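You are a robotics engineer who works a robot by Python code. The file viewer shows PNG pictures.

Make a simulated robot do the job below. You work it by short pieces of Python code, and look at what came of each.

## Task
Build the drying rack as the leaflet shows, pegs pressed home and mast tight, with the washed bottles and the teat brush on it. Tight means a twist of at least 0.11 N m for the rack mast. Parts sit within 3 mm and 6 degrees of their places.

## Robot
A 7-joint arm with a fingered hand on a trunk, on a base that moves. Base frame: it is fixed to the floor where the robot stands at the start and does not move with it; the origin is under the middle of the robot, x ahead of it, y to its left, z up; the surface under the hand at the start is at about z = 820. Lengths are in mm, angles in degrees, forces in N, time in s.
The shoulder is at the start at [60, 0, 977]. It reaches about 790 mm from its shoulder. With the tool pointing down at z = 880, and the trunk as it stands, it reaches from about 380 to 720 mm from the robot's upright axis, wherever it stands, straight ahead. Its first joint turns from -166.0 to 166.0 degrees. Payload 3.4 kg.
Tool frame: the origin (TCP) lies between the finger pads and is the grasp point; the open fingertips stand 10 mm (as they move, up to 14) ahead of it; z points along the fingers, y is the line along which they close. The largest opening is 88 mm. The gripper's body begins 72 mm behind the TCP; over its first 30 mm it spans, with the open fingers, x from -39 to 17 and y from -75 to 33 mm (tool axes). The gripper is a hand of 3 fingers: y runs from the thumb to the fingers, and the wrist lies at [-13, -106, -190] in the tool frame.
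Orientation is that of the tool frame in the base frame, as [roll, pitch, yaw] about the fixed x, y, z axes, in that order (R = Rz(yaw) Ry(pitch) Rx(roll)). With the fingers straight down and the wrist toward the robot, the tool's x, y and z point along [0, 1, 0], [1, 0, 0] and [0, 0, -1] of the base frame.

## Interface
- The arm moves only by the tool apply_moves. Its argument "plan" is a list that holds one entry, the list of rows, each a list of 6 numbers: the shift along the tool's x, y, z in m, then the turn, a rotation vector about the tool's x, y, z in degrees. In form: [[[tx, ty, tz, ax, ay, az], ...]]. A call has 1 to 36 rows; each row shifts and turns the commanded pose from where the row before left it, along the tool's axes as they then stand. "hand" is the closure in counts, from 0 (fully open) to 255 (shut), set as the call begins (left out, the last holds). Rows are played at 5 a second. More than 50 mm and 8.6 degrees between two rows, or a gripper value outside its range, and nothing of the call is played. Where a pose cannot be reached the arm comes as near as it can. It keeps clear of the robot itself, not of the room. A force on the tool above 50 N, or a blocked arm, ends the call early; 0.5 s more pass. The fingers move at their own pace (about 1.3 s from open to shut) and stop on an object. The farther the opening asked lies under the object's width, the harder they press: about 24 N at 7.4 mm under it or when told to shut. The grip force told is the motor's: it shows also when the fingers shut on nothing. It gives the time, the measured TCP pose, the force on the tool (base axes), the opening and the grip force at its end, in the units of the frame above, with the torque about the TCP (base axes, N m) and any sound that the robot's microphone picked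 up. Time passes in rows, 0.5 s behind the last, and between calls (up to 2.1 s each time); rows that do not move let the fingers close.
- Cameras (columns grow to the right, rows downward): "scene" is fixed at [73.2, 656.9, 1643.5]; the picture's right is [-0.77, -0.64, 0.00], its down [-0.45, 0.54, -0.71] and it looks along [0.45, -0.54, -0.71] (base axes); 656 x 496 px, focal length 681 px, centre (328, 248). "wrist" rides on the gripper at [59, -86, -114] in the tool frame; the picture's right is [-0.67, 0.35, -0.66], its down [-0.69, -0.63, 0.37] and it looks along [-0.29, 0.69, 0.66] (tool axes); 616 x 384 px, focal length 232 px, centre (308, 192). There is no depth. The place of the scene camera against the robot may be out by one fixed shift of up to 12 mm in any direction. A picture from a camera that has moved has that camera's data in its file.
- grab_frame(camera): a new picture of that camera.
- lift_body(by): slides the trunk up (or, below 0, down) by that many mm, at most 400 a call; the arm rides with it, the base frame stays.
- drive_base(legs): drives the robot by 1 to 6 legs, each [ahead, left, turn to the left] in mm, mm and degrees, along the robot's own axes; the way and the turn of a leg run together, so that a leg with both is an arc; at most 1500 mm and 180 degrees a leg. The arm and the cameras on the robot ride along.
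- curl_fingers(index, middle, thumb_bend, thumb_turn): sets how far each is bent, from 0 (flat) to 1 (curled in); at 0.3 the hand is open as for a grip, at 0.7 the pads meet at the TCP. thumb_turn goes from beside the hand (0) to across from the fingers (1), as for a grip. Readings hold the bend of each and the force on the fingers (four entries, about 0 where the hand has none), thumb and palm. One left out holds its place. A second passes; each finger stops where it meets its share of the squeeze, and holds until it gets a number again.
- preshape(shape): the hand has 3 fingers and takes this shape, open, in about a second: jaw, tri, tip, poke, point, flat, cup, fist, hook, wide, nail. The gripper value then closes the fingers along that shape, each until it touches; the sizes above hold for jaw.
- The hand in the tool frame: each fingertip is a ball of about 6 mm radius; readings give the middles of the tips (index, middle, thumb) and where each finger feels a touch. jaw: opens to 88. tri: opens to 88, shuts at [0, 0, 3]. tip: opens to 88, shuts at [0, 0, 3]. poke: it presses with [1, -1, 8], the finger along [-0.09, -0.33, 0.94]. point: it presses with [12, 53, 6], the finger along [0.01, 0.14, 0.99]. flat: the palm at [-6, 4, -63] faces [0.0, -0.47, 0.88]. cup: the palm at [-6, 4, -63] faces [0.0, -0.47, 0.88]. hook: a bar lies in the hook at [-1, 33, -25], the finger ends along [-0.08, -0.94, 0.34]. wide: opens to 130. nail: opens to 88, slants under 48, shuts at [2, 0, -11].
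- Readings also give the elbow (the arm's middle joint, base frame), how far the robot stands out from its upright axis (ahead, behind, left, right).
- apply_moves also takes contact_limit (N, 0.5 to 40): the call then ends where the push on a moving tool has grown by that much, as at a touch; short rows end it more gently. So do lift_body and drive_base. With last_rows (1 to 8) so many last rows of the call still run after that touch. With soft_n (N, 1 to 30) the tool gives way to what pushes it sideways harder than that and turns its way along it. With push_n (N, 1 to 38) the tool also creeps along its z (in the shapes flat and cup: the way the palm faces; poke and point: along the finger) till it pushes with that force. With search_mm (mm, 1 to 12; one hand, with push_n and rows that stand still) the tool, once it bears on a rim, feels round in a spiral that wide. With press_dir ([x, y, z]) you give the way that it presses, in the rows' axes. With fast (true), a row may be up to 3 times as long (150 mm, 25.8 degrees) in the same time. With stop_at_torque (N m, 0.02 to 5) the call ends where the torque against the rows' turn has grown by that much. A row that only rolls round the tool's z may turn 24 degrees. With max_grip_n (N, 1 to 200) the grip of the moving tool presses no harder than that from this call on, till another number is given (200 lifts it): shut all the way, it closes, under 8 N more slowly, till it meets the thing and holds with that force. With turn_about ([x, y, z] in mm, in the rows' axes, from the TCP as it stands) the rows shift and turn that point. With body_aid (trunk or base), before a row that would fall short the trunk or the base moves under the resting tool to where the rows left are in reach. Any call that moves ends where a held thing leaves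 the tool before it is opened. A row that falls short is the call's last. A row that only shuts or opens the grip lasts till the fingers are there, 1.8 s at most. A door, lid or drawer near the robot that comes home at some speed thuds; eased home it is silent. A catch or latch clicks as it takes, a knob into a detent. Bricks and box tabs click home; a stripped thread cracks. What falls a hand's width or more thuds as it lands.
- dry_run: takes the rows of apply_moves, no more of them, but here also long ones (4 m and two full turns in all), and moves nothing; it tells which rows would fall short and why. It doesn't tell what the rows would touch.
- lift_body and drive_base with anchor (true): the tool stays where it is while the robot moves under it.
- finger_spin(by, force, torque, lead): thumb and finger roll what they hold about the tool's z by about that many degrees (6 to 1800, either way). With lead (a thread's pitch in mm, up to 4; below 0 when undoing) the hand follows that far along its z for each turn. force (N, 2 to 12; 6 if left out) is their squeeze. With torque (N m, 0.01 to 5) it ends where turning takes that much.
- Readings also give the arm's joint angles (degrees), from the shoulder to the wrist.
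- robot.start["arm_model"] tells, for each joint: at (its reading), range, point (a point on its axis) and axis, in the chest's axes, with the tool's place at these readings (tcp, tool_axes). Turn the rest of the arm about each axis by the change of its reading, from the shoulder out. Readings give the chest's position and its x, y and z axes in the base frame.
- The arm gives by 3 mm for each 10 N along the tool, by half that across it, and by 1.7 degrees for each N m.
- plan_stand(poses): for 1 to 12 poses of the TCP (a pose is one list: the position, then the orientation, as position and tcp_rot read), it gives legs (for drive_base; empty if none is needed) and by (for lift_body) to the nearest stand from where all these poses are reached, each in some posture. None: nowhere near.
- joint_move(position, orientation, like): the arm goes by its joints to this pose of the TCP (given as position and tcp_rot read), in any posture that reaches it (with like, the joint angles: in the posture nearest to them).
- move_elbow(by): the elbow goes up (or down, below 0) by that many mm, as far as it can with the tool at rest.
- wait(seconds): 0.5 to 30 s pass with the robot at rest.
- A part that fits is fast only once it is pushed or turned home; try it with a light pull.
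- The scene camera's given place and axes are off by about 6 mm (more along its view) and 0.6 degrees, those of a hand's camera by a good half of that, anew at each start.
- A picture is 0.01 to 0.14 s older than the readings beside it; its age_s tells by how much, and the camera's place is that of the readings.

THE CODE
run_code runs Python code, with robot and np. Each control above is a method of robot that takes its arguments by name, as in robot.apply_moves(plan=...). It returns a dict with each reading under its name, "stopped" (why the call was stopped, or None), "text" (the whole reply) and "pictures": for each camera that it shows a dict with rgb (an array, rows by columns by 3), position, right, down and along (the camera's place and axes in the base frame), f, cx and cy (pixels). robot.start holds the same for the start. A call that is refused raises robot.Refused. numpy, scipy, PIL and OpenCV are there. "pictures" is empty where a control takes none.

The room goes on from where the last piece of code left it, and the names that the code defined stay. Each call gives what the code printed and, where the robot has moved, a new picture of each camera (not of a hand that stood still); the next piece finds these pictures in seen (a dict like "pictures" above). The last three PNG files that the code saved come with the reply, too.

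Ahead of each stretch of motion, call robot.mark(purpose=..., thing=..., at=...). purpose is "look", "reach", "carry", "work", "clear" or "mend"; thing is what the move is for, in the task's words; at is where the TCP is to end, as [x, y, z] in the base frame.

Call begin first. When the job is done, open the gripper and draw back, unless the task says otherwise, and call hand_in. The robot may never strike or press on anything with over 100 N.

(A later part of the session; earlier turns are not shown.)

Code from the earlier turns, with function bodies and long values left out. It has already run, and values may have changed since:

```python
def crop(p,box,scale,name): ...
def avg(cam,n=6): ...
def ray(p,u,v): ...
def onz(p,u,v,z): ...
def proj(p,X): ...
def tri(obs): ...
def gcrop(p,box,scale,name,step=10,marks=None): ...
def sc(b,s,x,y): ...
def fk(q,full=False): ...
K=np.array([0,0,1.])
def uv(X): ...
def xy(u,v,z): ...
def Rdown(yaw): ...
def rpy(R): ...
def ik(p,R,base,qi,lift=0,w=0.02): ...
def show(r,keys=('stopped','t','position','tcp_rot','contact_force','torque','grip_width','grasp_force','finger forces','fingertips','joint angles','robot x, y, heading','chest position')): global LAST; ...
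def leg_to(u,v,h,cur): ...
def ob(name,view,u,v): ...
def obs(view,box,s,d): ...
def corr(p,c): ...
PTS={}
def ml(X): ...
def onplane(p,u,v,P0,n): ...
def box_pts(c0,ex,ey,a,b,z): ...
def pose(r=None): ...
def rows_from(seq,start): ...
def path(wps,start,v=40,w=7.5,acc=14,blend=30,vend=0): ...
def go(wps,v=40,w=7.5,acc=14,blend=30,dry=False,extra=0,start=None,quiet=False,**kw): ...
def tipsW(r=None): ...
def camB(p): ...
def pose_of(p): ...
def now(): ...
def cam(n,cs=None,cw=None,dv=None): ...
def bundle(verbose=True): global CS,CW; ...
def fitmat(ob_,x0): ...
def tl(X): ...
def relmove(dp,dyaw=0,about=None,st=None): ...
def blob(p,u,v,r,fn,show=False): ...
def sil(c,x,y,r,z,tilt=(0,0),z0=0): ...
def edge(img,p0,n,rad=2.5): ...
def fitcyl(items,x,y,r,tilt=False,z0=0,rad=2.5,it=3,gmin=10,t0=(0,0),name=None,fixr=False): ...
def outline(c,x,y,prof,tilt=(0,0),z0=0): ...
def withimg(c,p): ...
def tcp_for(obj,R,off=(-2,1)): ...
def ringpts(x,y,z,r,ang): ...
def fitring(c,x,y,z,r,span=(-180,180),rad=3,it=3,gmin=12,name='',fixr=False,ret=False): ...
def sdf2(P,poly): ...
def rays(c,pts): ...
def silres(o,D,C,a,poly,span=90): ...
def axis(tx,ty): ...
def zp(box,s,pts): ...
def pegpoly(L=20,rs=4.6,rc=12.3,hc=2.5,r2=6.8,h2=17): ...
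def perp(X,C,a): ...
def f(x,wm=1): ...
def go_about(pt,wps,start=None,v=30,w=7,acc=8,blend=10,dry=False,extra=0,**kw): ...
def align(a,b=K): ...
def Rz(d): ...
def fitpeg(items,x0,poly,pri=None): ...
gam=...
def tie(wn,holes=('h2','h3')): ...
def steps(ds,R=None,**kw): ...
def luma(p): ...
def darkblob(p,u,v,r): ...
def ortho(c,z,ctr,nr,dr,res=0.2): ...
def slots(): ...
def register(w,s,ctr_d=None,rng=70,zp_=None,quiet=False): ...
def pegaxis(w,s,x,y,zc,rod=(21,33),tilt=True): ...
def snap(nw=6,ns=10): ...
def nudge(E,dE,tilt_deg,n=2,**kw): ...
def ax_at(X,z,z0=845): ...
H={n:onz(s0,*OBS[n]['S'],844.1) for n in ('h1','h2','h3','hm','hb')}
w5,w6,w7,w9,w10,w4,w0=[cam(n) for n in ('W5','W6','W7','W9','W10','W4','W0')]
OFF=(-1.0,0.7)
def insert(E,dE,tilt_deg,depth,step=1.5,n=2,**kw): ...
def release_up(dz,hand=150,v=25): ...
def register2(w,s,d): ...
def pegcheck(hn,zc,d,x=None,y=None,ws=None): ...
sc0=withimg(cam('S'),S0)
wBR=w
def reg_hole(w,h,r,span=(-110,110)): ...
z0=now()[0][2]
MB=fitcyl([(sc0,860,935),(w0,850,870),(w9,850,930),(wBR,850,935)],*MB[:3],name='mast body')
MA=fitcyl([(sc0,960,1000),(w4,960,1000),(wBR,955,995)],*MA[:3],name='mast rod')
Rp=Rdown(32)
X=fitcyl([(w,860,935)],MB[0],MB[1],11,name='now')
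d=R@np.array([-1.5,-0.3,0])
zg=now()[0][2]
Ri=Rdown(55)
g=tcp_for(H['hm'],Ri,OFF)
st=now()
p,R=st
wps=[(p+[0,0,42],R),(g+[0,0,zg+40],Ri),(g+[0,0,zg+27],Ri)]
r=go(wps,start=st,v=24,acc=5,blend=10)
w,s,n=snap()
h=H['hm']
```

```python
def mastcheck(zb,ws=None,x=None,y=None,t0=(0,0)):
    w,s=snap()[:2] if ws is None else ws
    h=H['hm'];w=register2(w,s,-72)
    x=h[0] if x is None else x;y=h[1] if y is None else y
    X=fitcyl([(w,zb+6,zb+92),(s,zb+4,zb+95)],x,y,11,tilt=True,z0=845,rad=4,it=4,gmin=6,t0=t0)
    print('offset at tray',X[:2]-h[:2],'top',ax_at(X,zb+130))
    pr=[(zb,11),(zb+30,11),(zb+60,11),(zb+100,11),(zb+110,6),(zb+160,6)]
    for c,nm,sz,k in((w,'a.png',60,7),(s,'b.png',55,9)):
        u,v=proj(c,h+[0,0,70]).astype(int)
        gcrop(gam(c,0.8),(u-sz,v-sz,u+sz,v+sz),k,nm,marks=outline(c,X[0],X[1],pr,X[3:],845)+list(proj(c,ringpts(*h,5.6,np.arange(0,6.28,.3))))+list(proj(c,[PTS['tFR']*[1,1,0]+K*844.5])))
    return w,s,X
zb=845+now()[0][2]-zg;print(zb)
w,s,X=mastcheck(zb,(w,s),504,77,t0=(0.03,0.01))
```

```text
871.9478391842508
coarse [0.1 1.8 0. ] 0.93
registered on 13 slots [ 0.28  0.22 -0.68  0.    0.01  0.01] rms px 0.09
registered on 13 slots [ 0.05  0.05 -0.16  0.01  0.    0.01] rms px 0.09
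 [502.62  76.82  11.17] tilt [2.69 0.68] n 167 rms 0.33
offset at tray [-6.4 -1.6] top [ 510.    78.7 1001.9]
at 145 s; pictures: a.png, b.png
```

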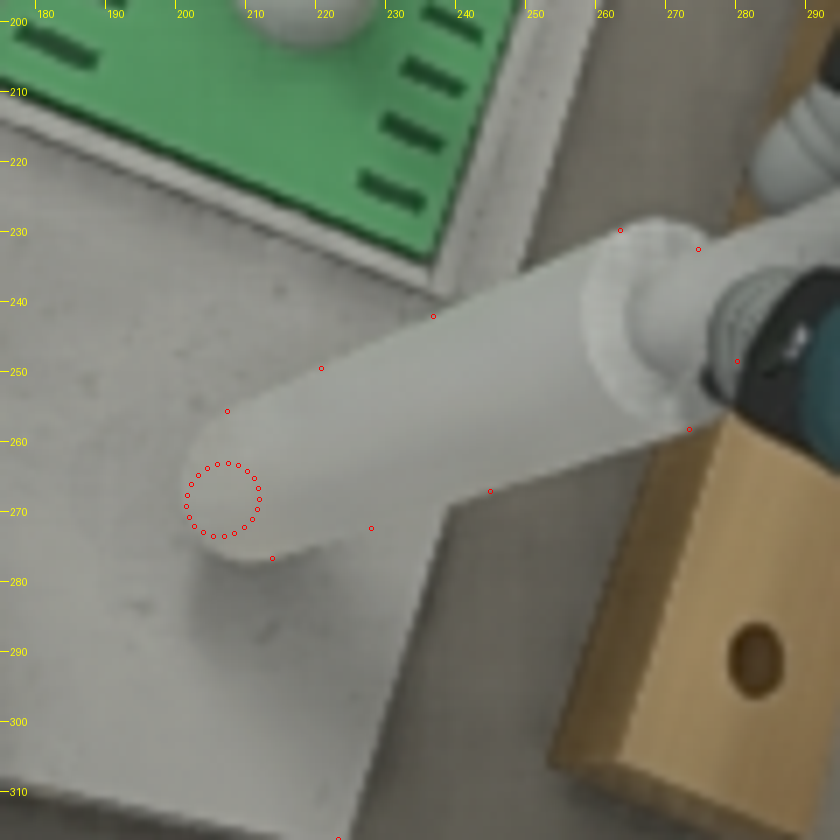

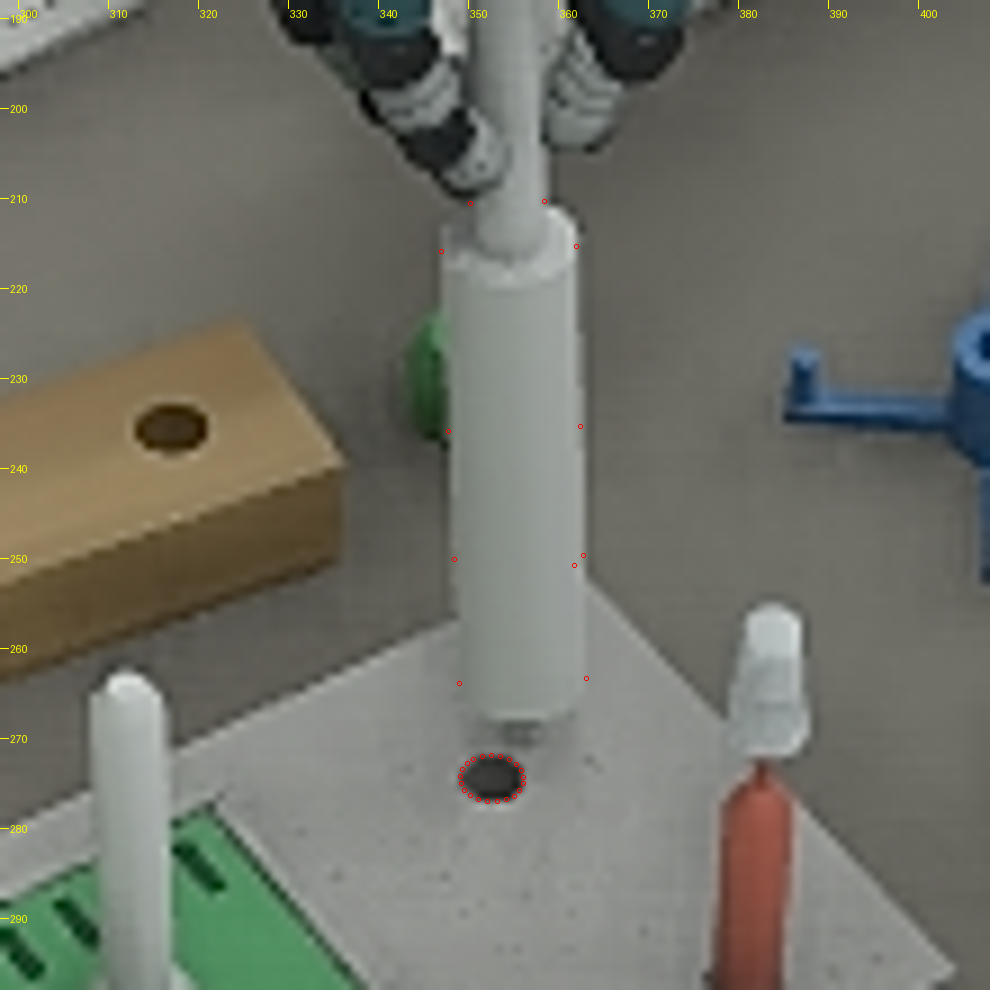

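```python
z0=now()[0][2];E=ax_at(X,859)
r=nudge(E,np.r_[H['hm'][:2]-E[:2],-11],np.degrees(X[3:]),n=3)
zb+=now()[0][2]-z0;print(zb)
w,s,X=mastcheck(zb)
```

```text
t: 145.6 | position: [507.3, 76.3, 990.1] | tcp_rot: [178.0, 1.9, 144.8] | contact_force: [0.1, -0.1, 0.3] | torque: [-0.04, 0.04, 0.0] | grip_width: 6.6 | grasp_force: 8.0 | finger forces: [8.8, 5.1, 0.1, 0.1, 5.4, 0.0] | fingertips: [[4.7, 9.8, 2.8], [-9.6, 6.8, 3.3], [0.1, -8.4, 2.1]] | touch: [[3.8, 6.7, 3.0], [-5.8, 4.8, 3.1], [0.1, -4.8, 2.1]] | joint angles: [10.3, 23.6, -26.6, 79.5, 48.3, 90.1, -110.3] | joints allow a turn about the tool's z of: [220.0, -40.0] | robot x, y, heading: [74.4, 300.6, -14.2] | chest position: [74.4, 302.9, 975.4]
861.4113313847463
coarse [0.5 2.2 0. ] 0.91
registered on 13 slots [-0.19  0.18  0.07 -0.05  0.02  0.05] rms px 0.10
registered on 13 slots [-0.11 -0.04  0.   -0.02  0.02  0.03] rms px 0.10
 [513.04  76.52  11.19] tilt [-1.62  0.13] n 175 rms 0.24
offset at tray [ 4.  -1.9] top [508.9  76.9 991.4]
at 146 s; pictures: scene, wrist, a.png, b.png
```

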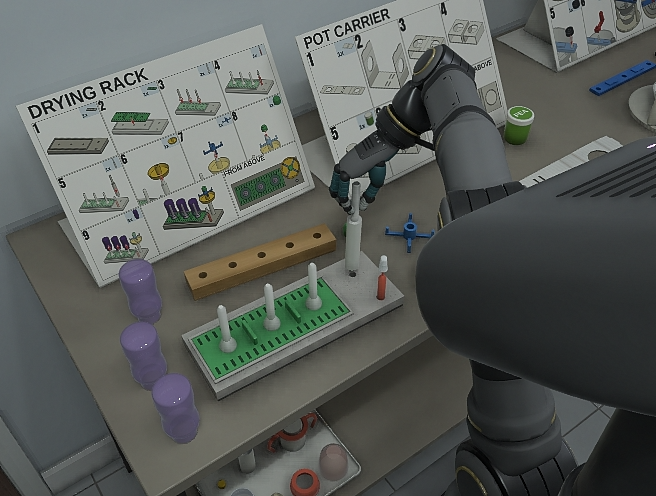

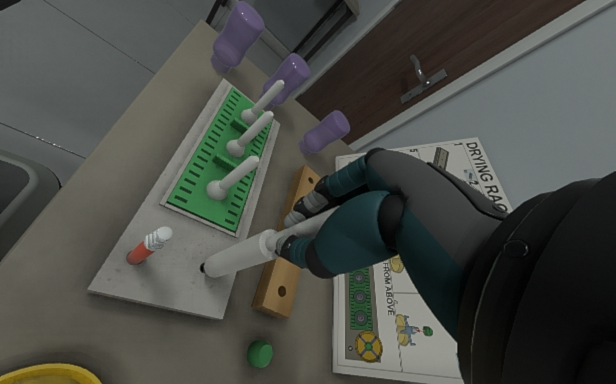

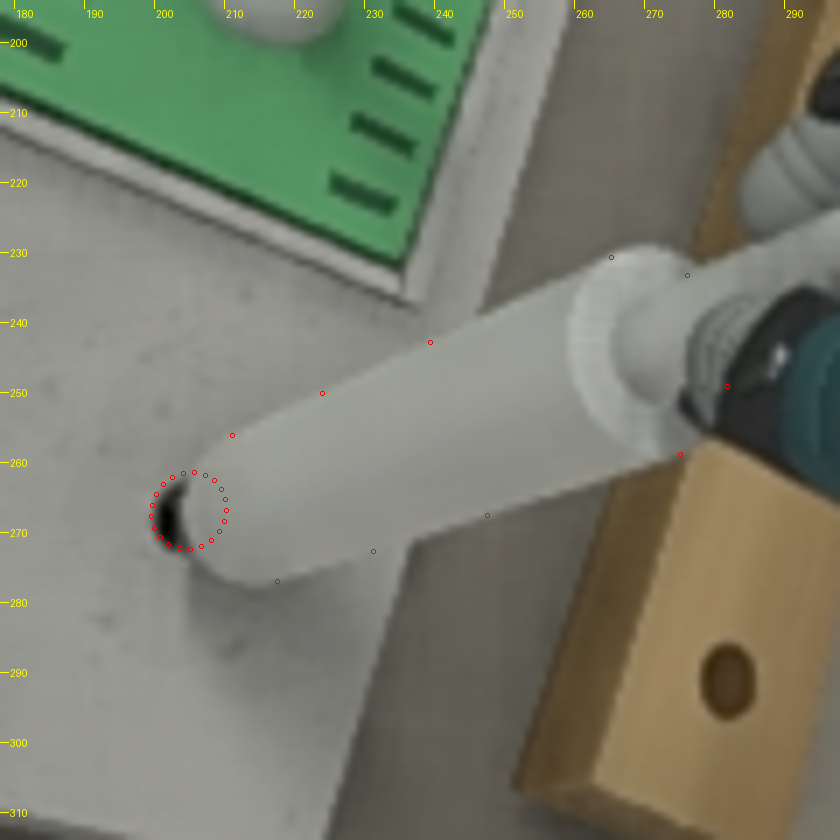

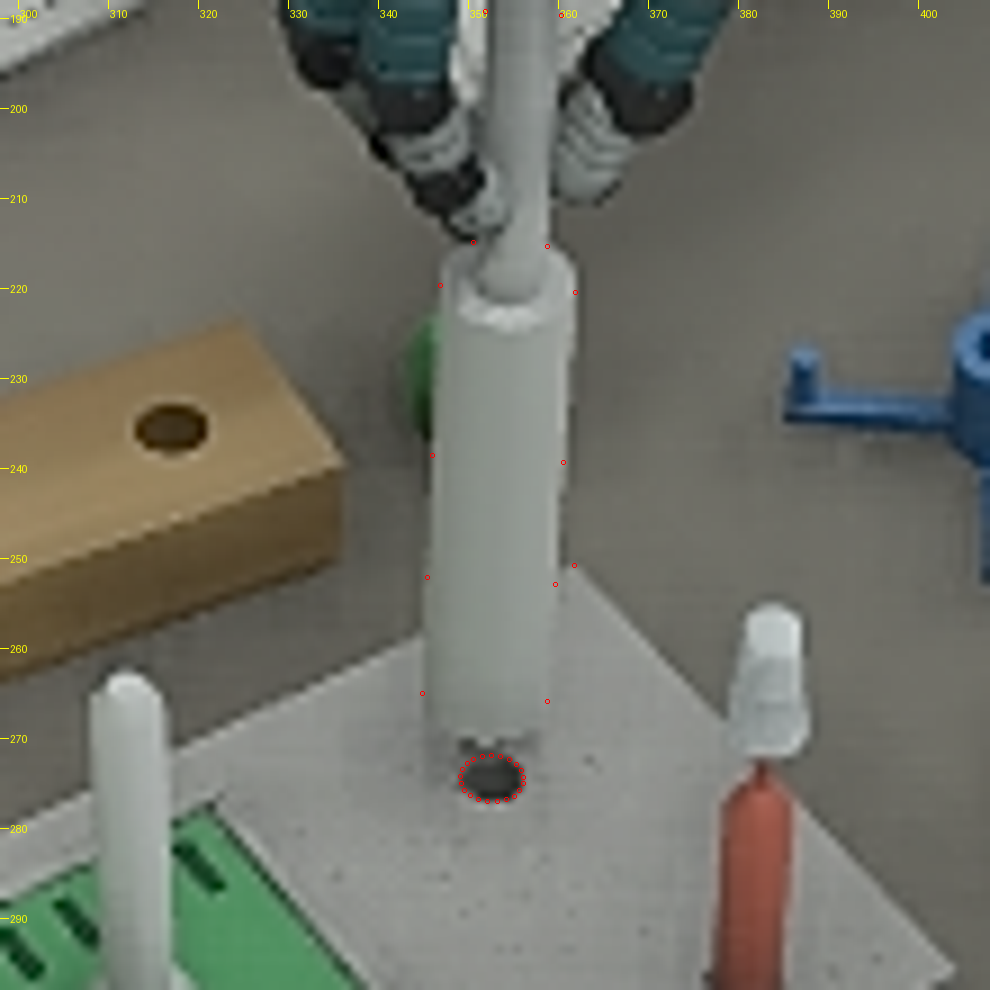

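```python
w,s,X=mastcheck(zb,x=511,y=77)
```

```text
coarse [0.5 2.2 0. ] 0.91
registered on 13 slots [-0.18  0.17  0.05 -0.05  0.02  0.05] rms px 0.10
registered on 13 slots [-0.11 -0.05 -0.   -0.02  0.02  0.03] rms px 0.10
 [513.05  76.52  11.19] tilt [-1.62  0.12] n 174 rms 0.22
offset at tray [ 4.  -1.9] top [508.9  76.8 991.4]
at 146 s; pictures: a.png, b.png
```

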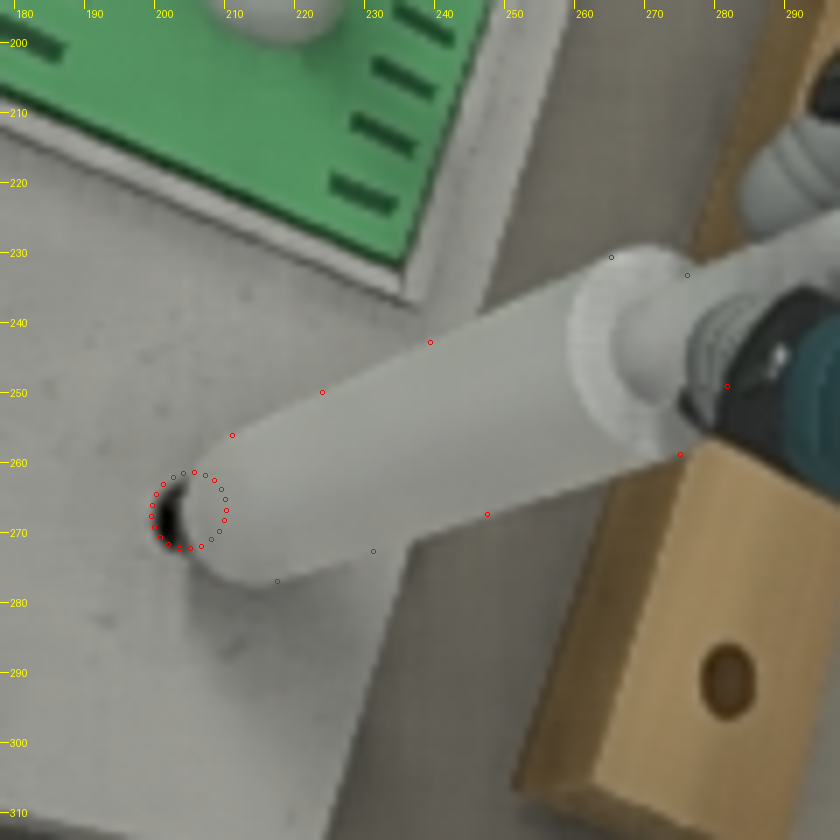

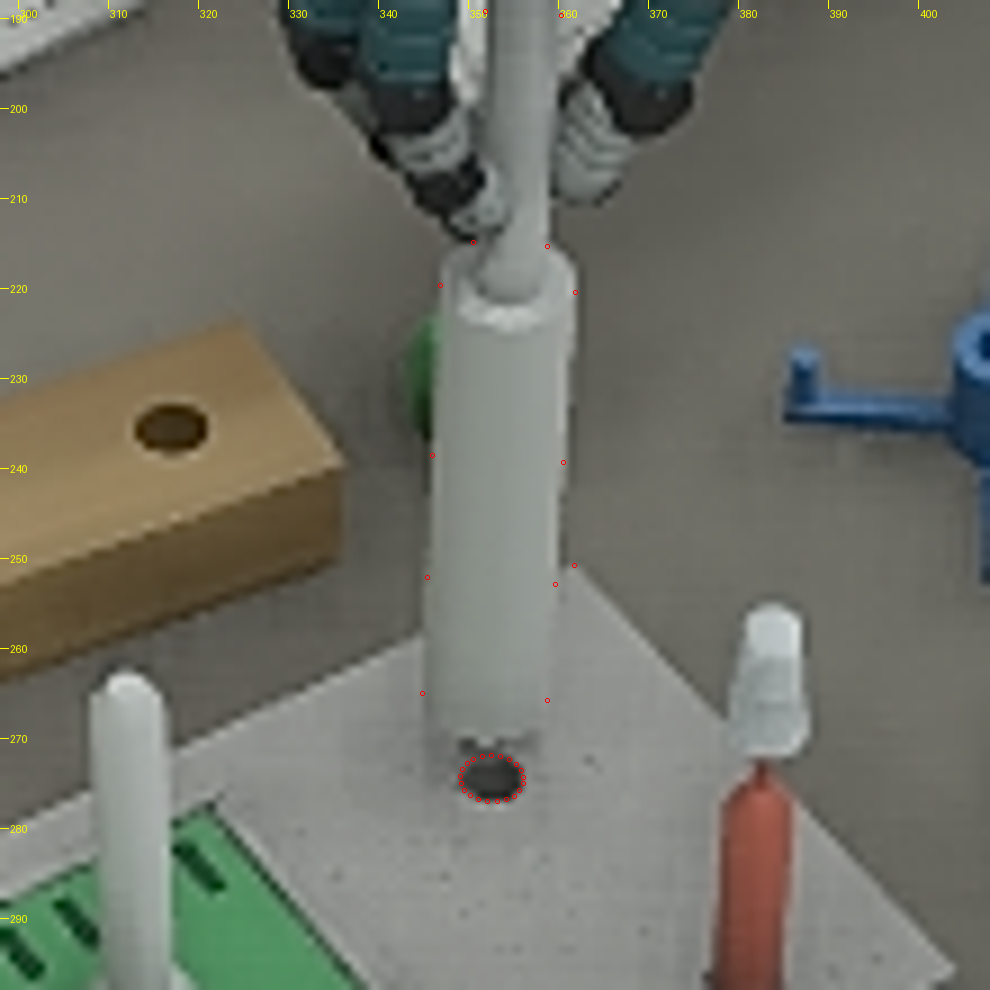

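```python
r=robot.wait(seconds=0.5);show(r)
w,s,X=mastcheck(zb,x=511,y=77)
```

```text
t: 146.1 | position: [507.3, 76.4, 990.2] | tcp_rot: [177.9, 2.1, 144.8] | contact_force: [0.9, 0.1, -0.3] | mean force: [-0.42, 0.12, -0.32] | torque: [-0.03, -0.04, 0.0] | grip_width: 7.5 | grasp_force: 9.0 | finger forces: [8.0, 4.2, 0.1, 0.0, 5.3, 0.0] | fingertips: [[4.5, 8.5, 3.2], [-9.6, 6.8, 3.3], [0.1, -8.4, 2.1]] | touch: [[2.6, 6.3, 3.0], [-6.2, 4.2, 2.4], [0.4, -3.7, 2.3]] | joint angles: [10.3, 23.6, -26.6, 79.5, 48.4, 90.1, -110.3] | robot x, y, heading: [74.4, 300.6, -14.2] | chest position: [74.4, 303.0, 975.4]
coarse [-0.2  2.7  0. ] 0.91
registered on 13 slots [-0.3   0.13  0.38 -0.02  0.02  0.02] rms px 0.07
registered on 13 slots [-0.16  0.01  0.06 -0.    0.02  0.01] rms px 0.07
 [511.85  75.46  11.15] tilt [-1.27  0.39] n 175 rms 0.27
offset at tray [ 2.8 -3. ] top [508.6  76.5 991.4]
at 146 s; pictures: scene, wrist, a.png, b.png
```

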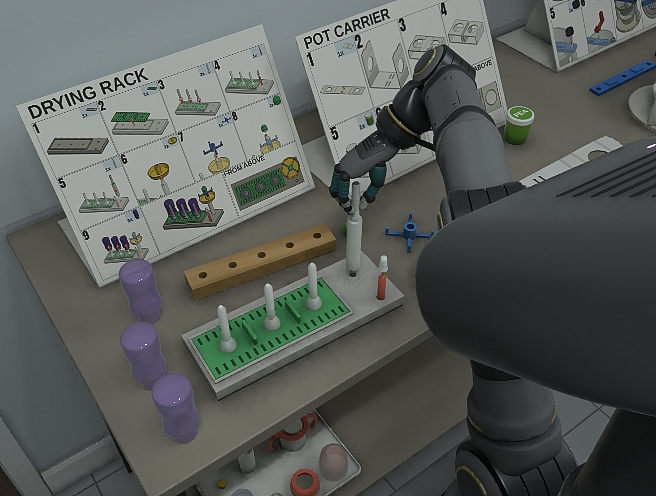

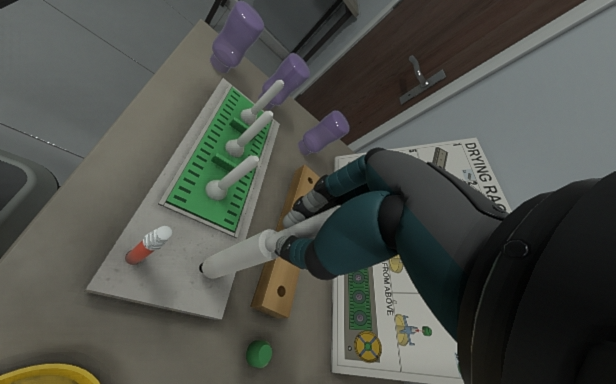

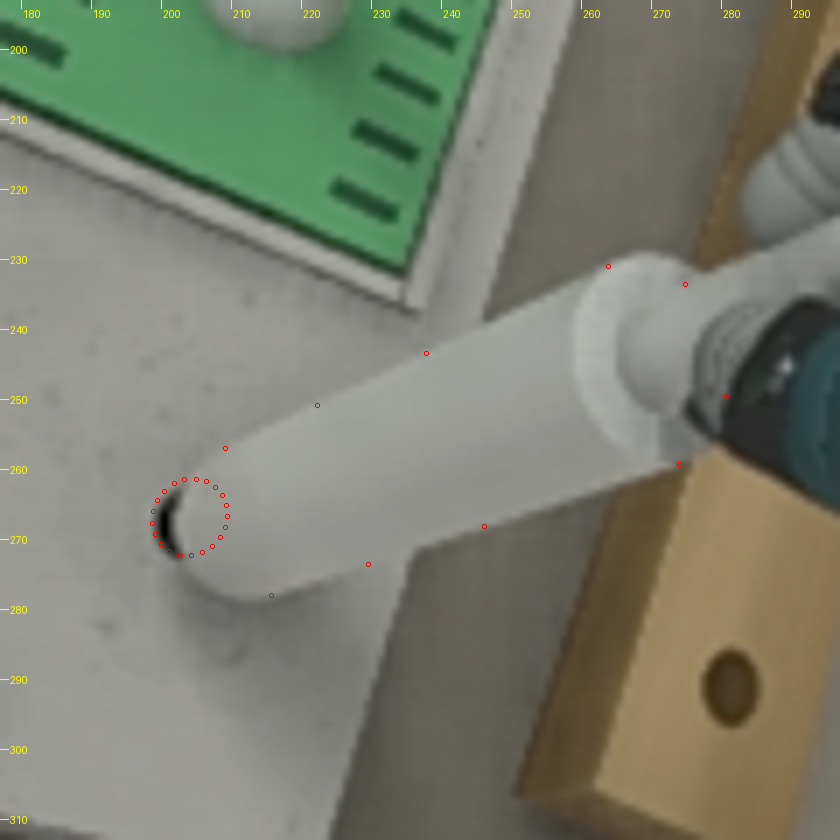

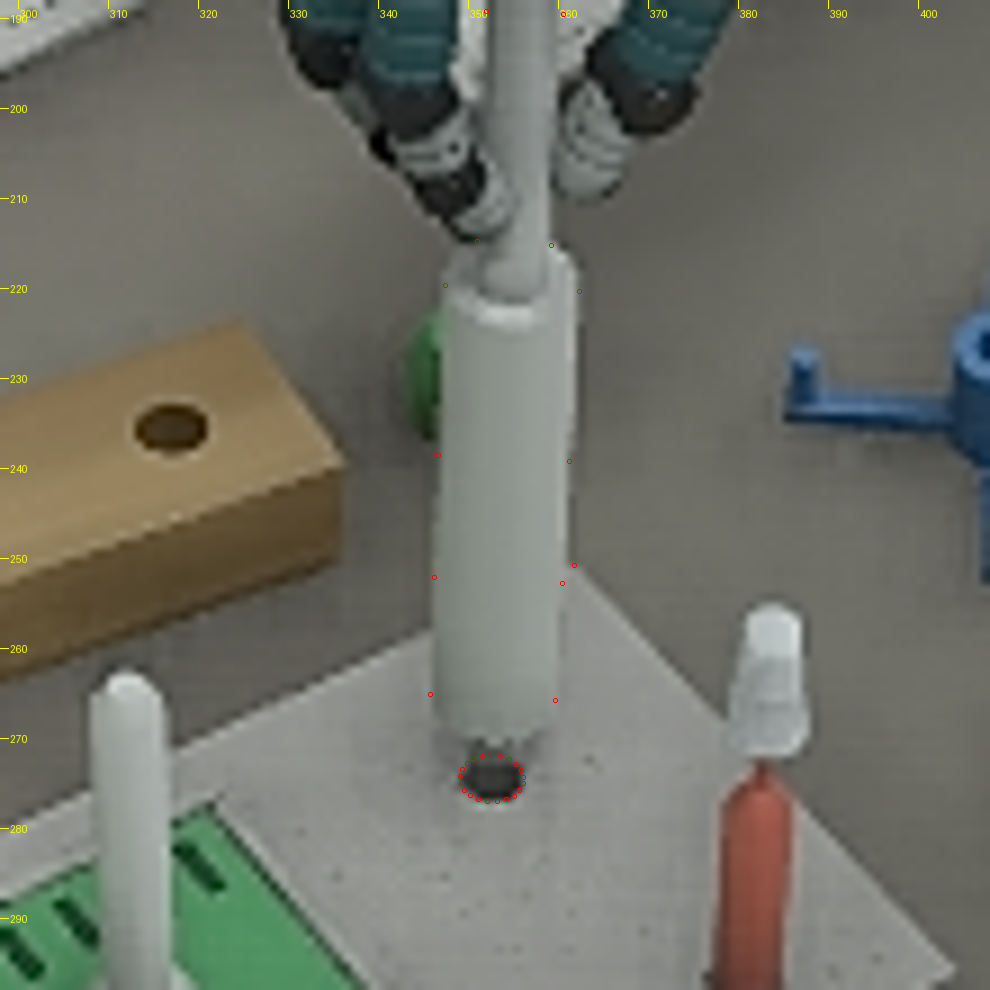

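```python
z0=now()[0][2]
r=steps([[-0.8,0.9,-0.5],[-0.8,0.9,-0.7],[-0.7,0.9,-0.5],[0,0,0]])
zb+=now()[0][2]-z0;print(zb)
w,s,X=mastcheck(zb,x=510,y=78)
```

```text
t: 147.1 | position: [505.7, 80.8, 989.2] | tcp_rot: [177.9, 2.1, 144.8] | contact_force: [0.6, 0.2, -0.4] | torque: [-0.03, -0.01, -0.04] | grip_width: 7.2 | grasp_force: 11.0 | finger forces: [8.7, 3.4, 0.1, 0.0, 7.3, 0.0] | fingertips: [[6.2, 8.8, 2.5], [-9.6, 6.8, 3.3], [1.0, -7.6, 0.4]] | touch: [[3.8, 6.6, 2.8], [-6.0, 5.3, 3.1], [0.1, -4.2, 1.9]] | joint angles: [9.9, 22.7, -26.5, 81.0, 48.1, 89.3, -110.5] | joints allow a turn about the tool's z of: [220.0, -40.0] | robot x, y, heading: [74.4, 300.6, -14.2] | chest position: [74.4, 303.0, 975.4]
860.3433034722791
coarse [-0.3  1.4  0. ] 0.9
registered on 13 slots [-0.24  0.14  0.41  0.02 -0.01 -0.05] rms px 0.10
registered on 13 slots [-0.05  0.02  0.1   0.01  0.   -0.02] rms px 0.09
 [507.9   77.9   11.15] tilt [-0.16  0.7 ] n 174 rms 0.26
offset at tray [-1.2 -0.5] top [507.5  79.7 990.3]
at 147 s; pictures: scene, wrist, a.png, b.png
```

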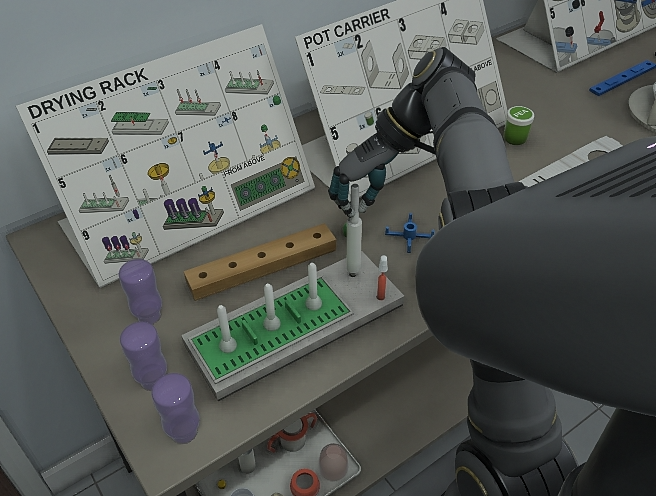

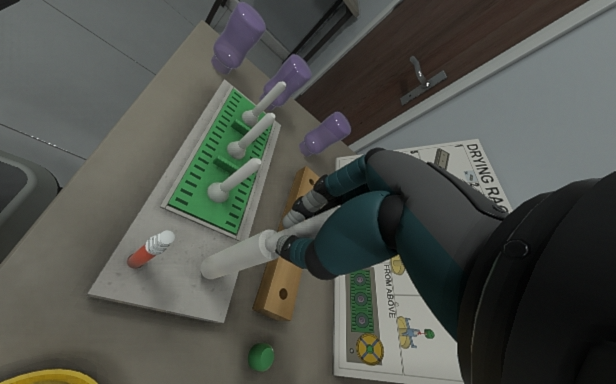

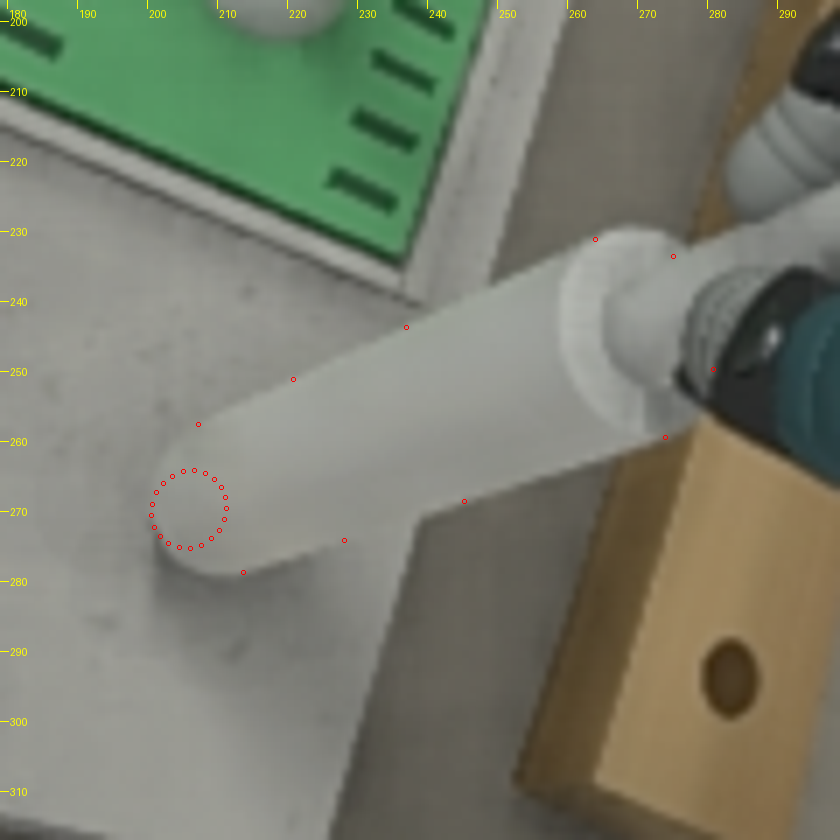

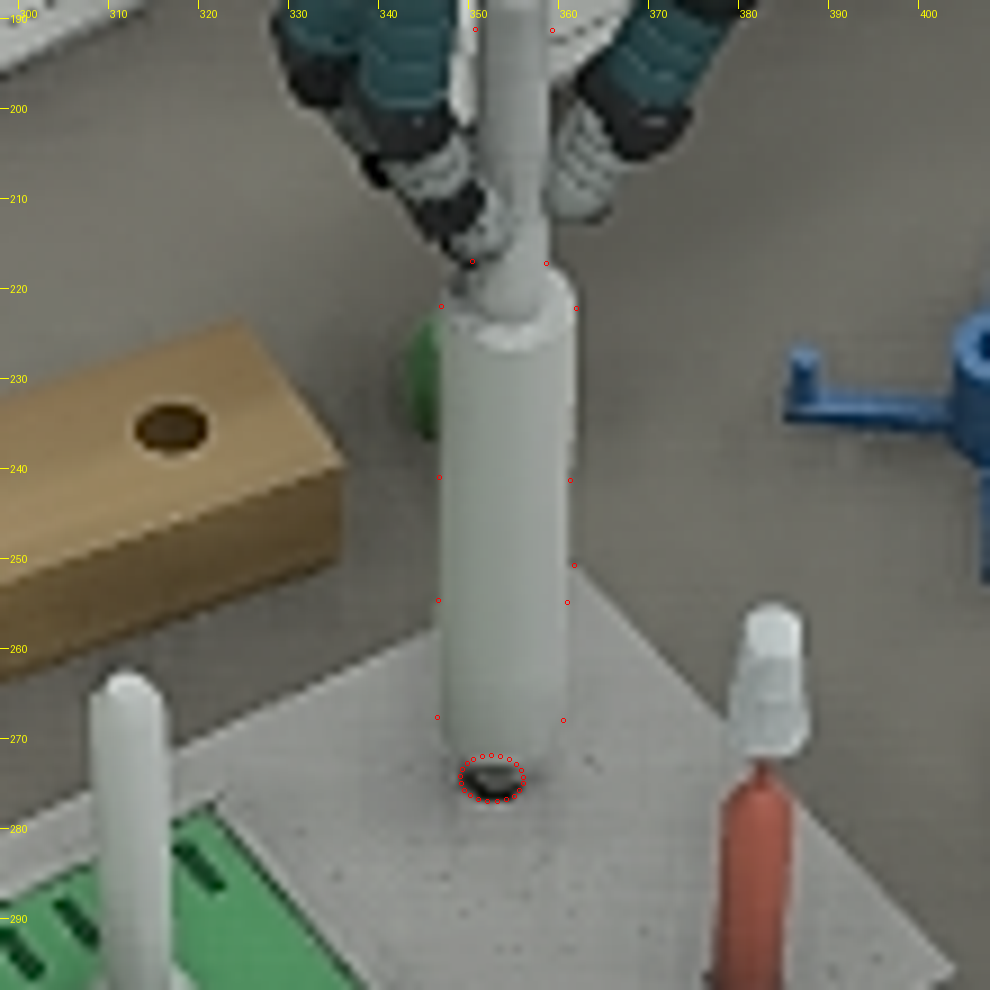

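```python
z0=now()[0][2]
r=steps([[0.9,0.2,-0.8]]+[[0,0,-1.3]]*10,contact_limit=3)
zb+=now()[0][2]-z0;print(zb)
w,s,X=mastcheck(zb,x=509,y=78.4)
```

```text
t: 148.8 | position: [507.3, 79.9, 987.4] | tcp_rot: [177.9, 2.1, 144.8] | contact_force: [0.1, -0.2, 1.3] | torque: [0.02, 0.0, 0.0] | grip_width: 7.1 | grasp_force: 9.3 | finger forces: [8.6, 3.4, 0.1, 0.1, 7.0, 0.0] | fingertips: [[6.2, 8.8, 2.5], [-9.6, 6.8, 3.3], [1.6, -8.1, 1.8]] | touch: [[4.4, 5.7, 3.2], [-5.6, 3.1, 2.7], [-0.7, -4.2, 2.6]] | joint angles: [9.9, 22.9, -26.4, 81.3, 48.1, 89.0, -110.7] | joints allow a turn about the tool's z of: [220.0, -40.0] | robot x, y, heading: [74.4, 300.6, -14.2] | chest position: [74.3, 303.0, 975.4] | stopped in row 6: the force on the tool changed by as much as was asked; the commanded pose now lies on the row's line, as far along as the tool got
857.3494755624395
coarse [0.1 2.1 0. ] 0.92
registered on 13 slots [-0.02  0.11 -0.25 -0.    0.02 -0.01] rms px 0.09
registered on 13 slots [-0.05 -0.02 -0.08 -0.    0.02 -0.01] rms px 0.09
 [508.69  80.43  11.16] tilt [-0.41 -0.1 ] n 173 rms 0.19
offset at tray [-0.4  2. ] top [507.7  80.2 987.3]
at 149 s; pictures: scene, wrist, a.png, b.png
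```

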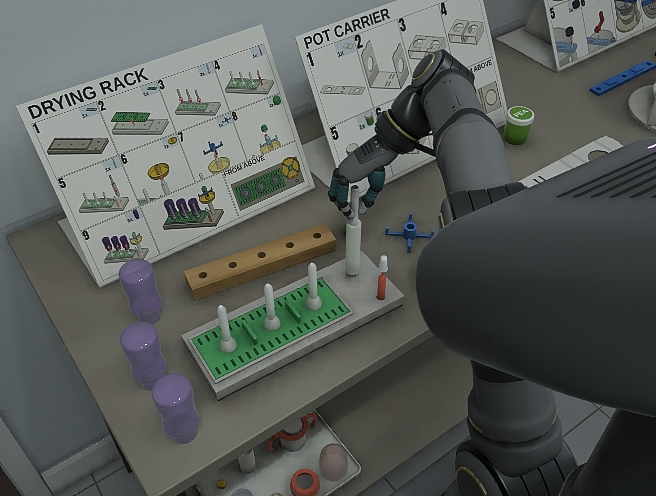

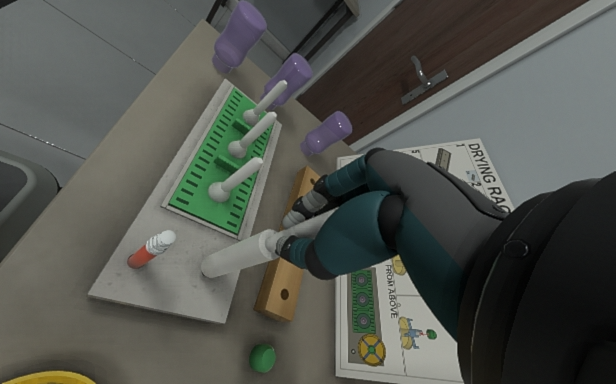

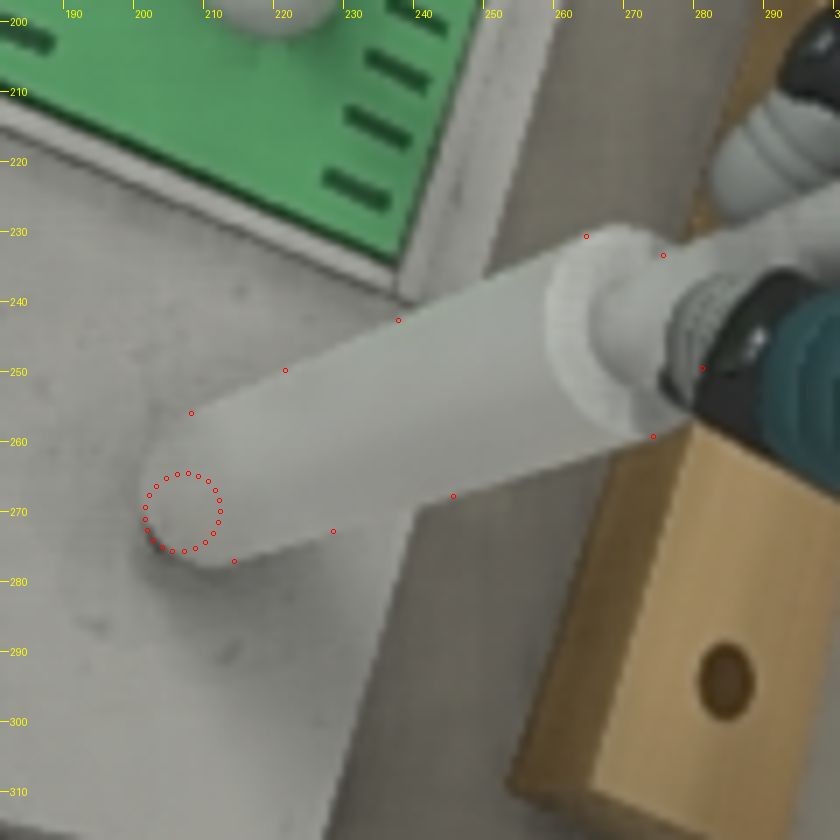

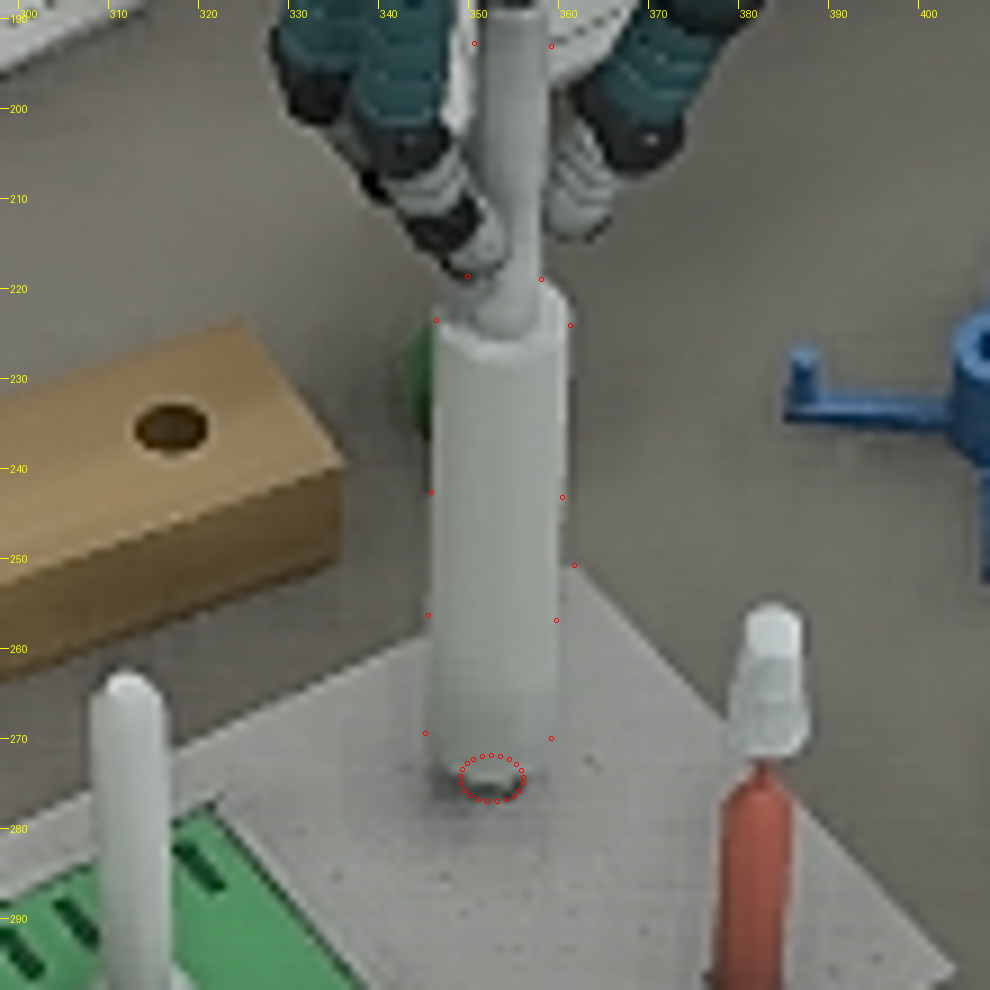

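```python
z0=now()[0][2]
r=steps([[0.2,-0.6,1.6],[0.4,-1.5,0],[0,0,-0.8]]+[[0,0,-1.2]]*8,contact_limit=3.5)
zb+=now()[0][2]-z0;print(zb)
w,s,X=mastcheck(zb,x=509,y=78.4)
```

```text
t: 150.7 | position: [506.8, 78.0, 987.6] | tcp_rot: [177.9, 2.1, 144.8] | contact_force: [-0.2, 0.0, 0.4] | torque: [0.0, 0.0, 0.02] | grip_width: 7.6 | grasp_force: 8.6 | finger forces: [7.2, 3.6, 0.1, 0.0, 5.5, 0.0] | fingertips: [[6.2, 8.8, 2.5], [-8.5, 7.2, 2.8], [1.6, -8.1, 1.8]] | touch: [[4.6, 5.5, 2.8], [-5.3, 5.2, 3.3], [0.4, -4.5, 2.6]] | joint angles: [10.2, 23.2, -26.3, 80.8, 48.2, 89.2, -110.7] | joints allow a turn about the tool's z of: [220.0, -40.0] | robot x, y, heading: [74.4, 300.6, -14.2] | chest position: [74.3, 303.0, 975.4] | stopped in row 7: the force on the tool changed by as much as was asked; the commanded pose now lies on the row's line, as far along as the tool got
857.2827373176063
coarse [-1.6  3.1  0. ] 0.92
registered on 13 slots [ 0.05  0.15 -0.46 -0.01  0.04  0.02] rms px 0.09
registered on 13 slots [-0.13  0.03 -0.15  0.    0.03  0.01] rms px 0.08
 [508.92  81.98  11.17] tilt [-0.35 -1.52] n 172 rms 0.21
offset at tray [-0.1  3.5] top [508.   78.2 987.3]
at 151 s; pictures: scene, wrist, a.png, b.png
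```

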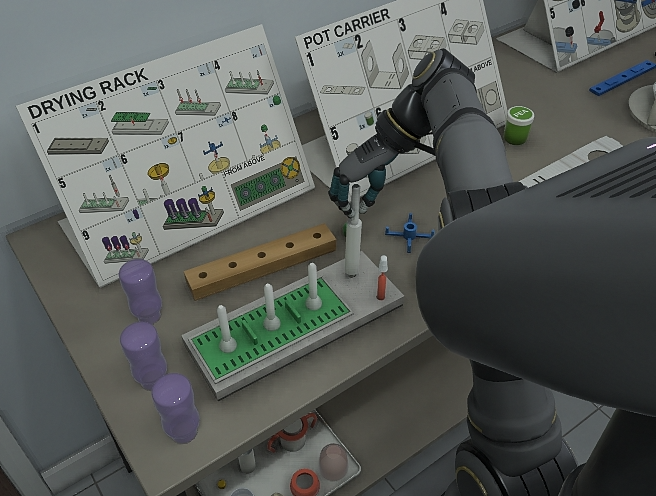

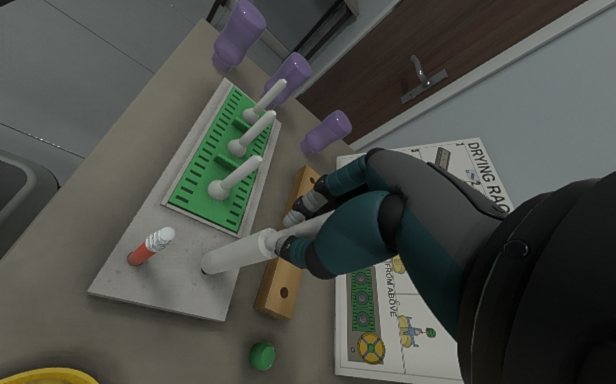

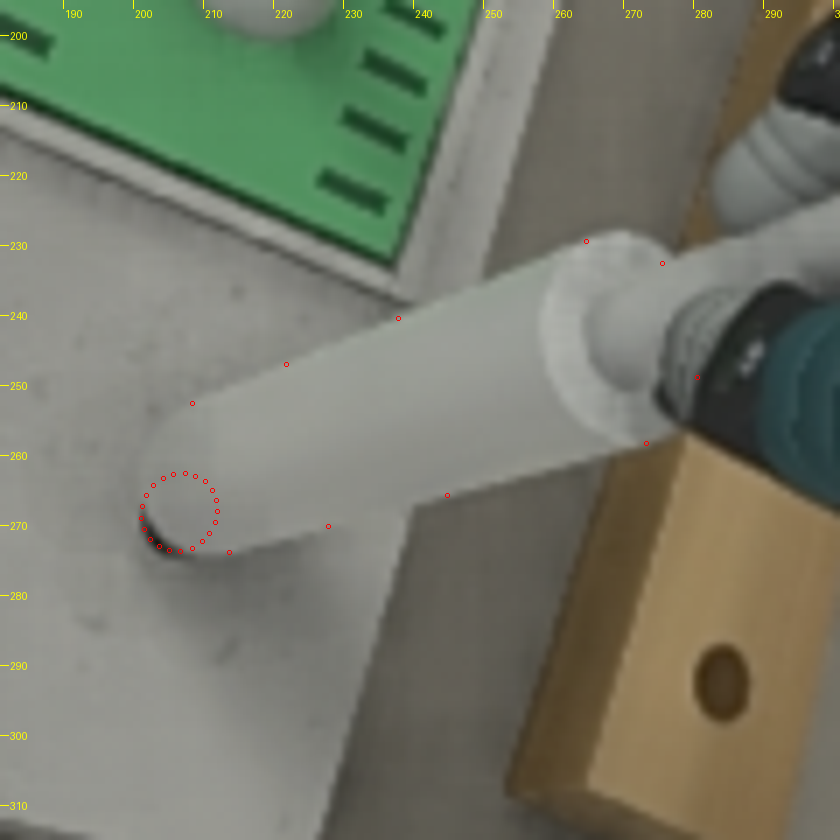

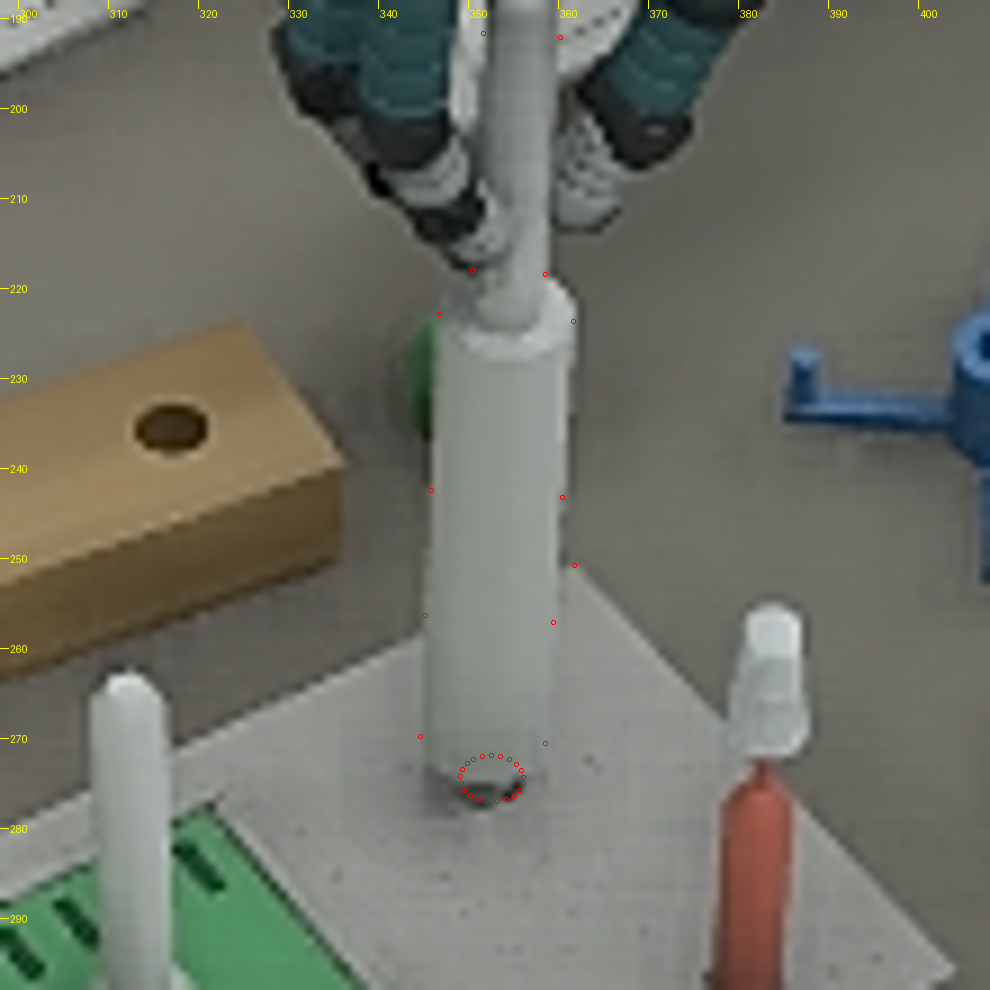

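```python
z0=now()[0][2]
r=steps([[0,0,2.6],[0.3,-3.3,0.3]])
zb+=now()[0][2]-z0;print(zb)
w,s,X=mastcheck(zb,x=509,y=78.4)
```

```text
t: 151.6 | position: [506.7, 75.0, 989.9] | tcp_rot: [177.9, 2.1, 144.8] | contact_force: [-0.2, 0.1, -0.2] | torque: [-0.02, -0.01, -0.03] | grip_width: 7.2 | grasp_force: 9.9 | finger forces: [8.3, 3.7, 0.1, 0.0, 7.4, 0.0] | fingertips: [[6.2, 8.8, 2.5], [-8.5, 6.8, 3.9], [1.6, -8.1, 1.8]] | touch: [[4.3, 5.9, 2.3], [-4.7, 4.1, 2.6], [0.0, -4.3, 2.0]] | joint angles: [10.7, 23.8, -26.3, 79.6, 48.3, 89.9, -110.6] | joints allow a turn about the tool's z of: [220.0, -40.0] | robot x, y, heading: [74.4, 300.6, -14.2] | chest position: [74.4, 303.0, 975.4]
860.514580002754
coarse [-0.4  1.2  0. ] 0.91
registered on 13 slots [-0.63  0.07  0.41 -0.06  0.03  0.11] rms px 0.12
registered on 13 slots [-0.25 -0.    0.08 -0.02  0.03  0.06] rms px 0.10
 [509.7   75.58  11.19] tilt [-0.63 -0.33] n 173 rms 0.31
offset at tray [ 0.6 -2.9] top [508.1  74.7 990.5]
at 152 s; pictures: scene, wrist, a.png, b.png
```

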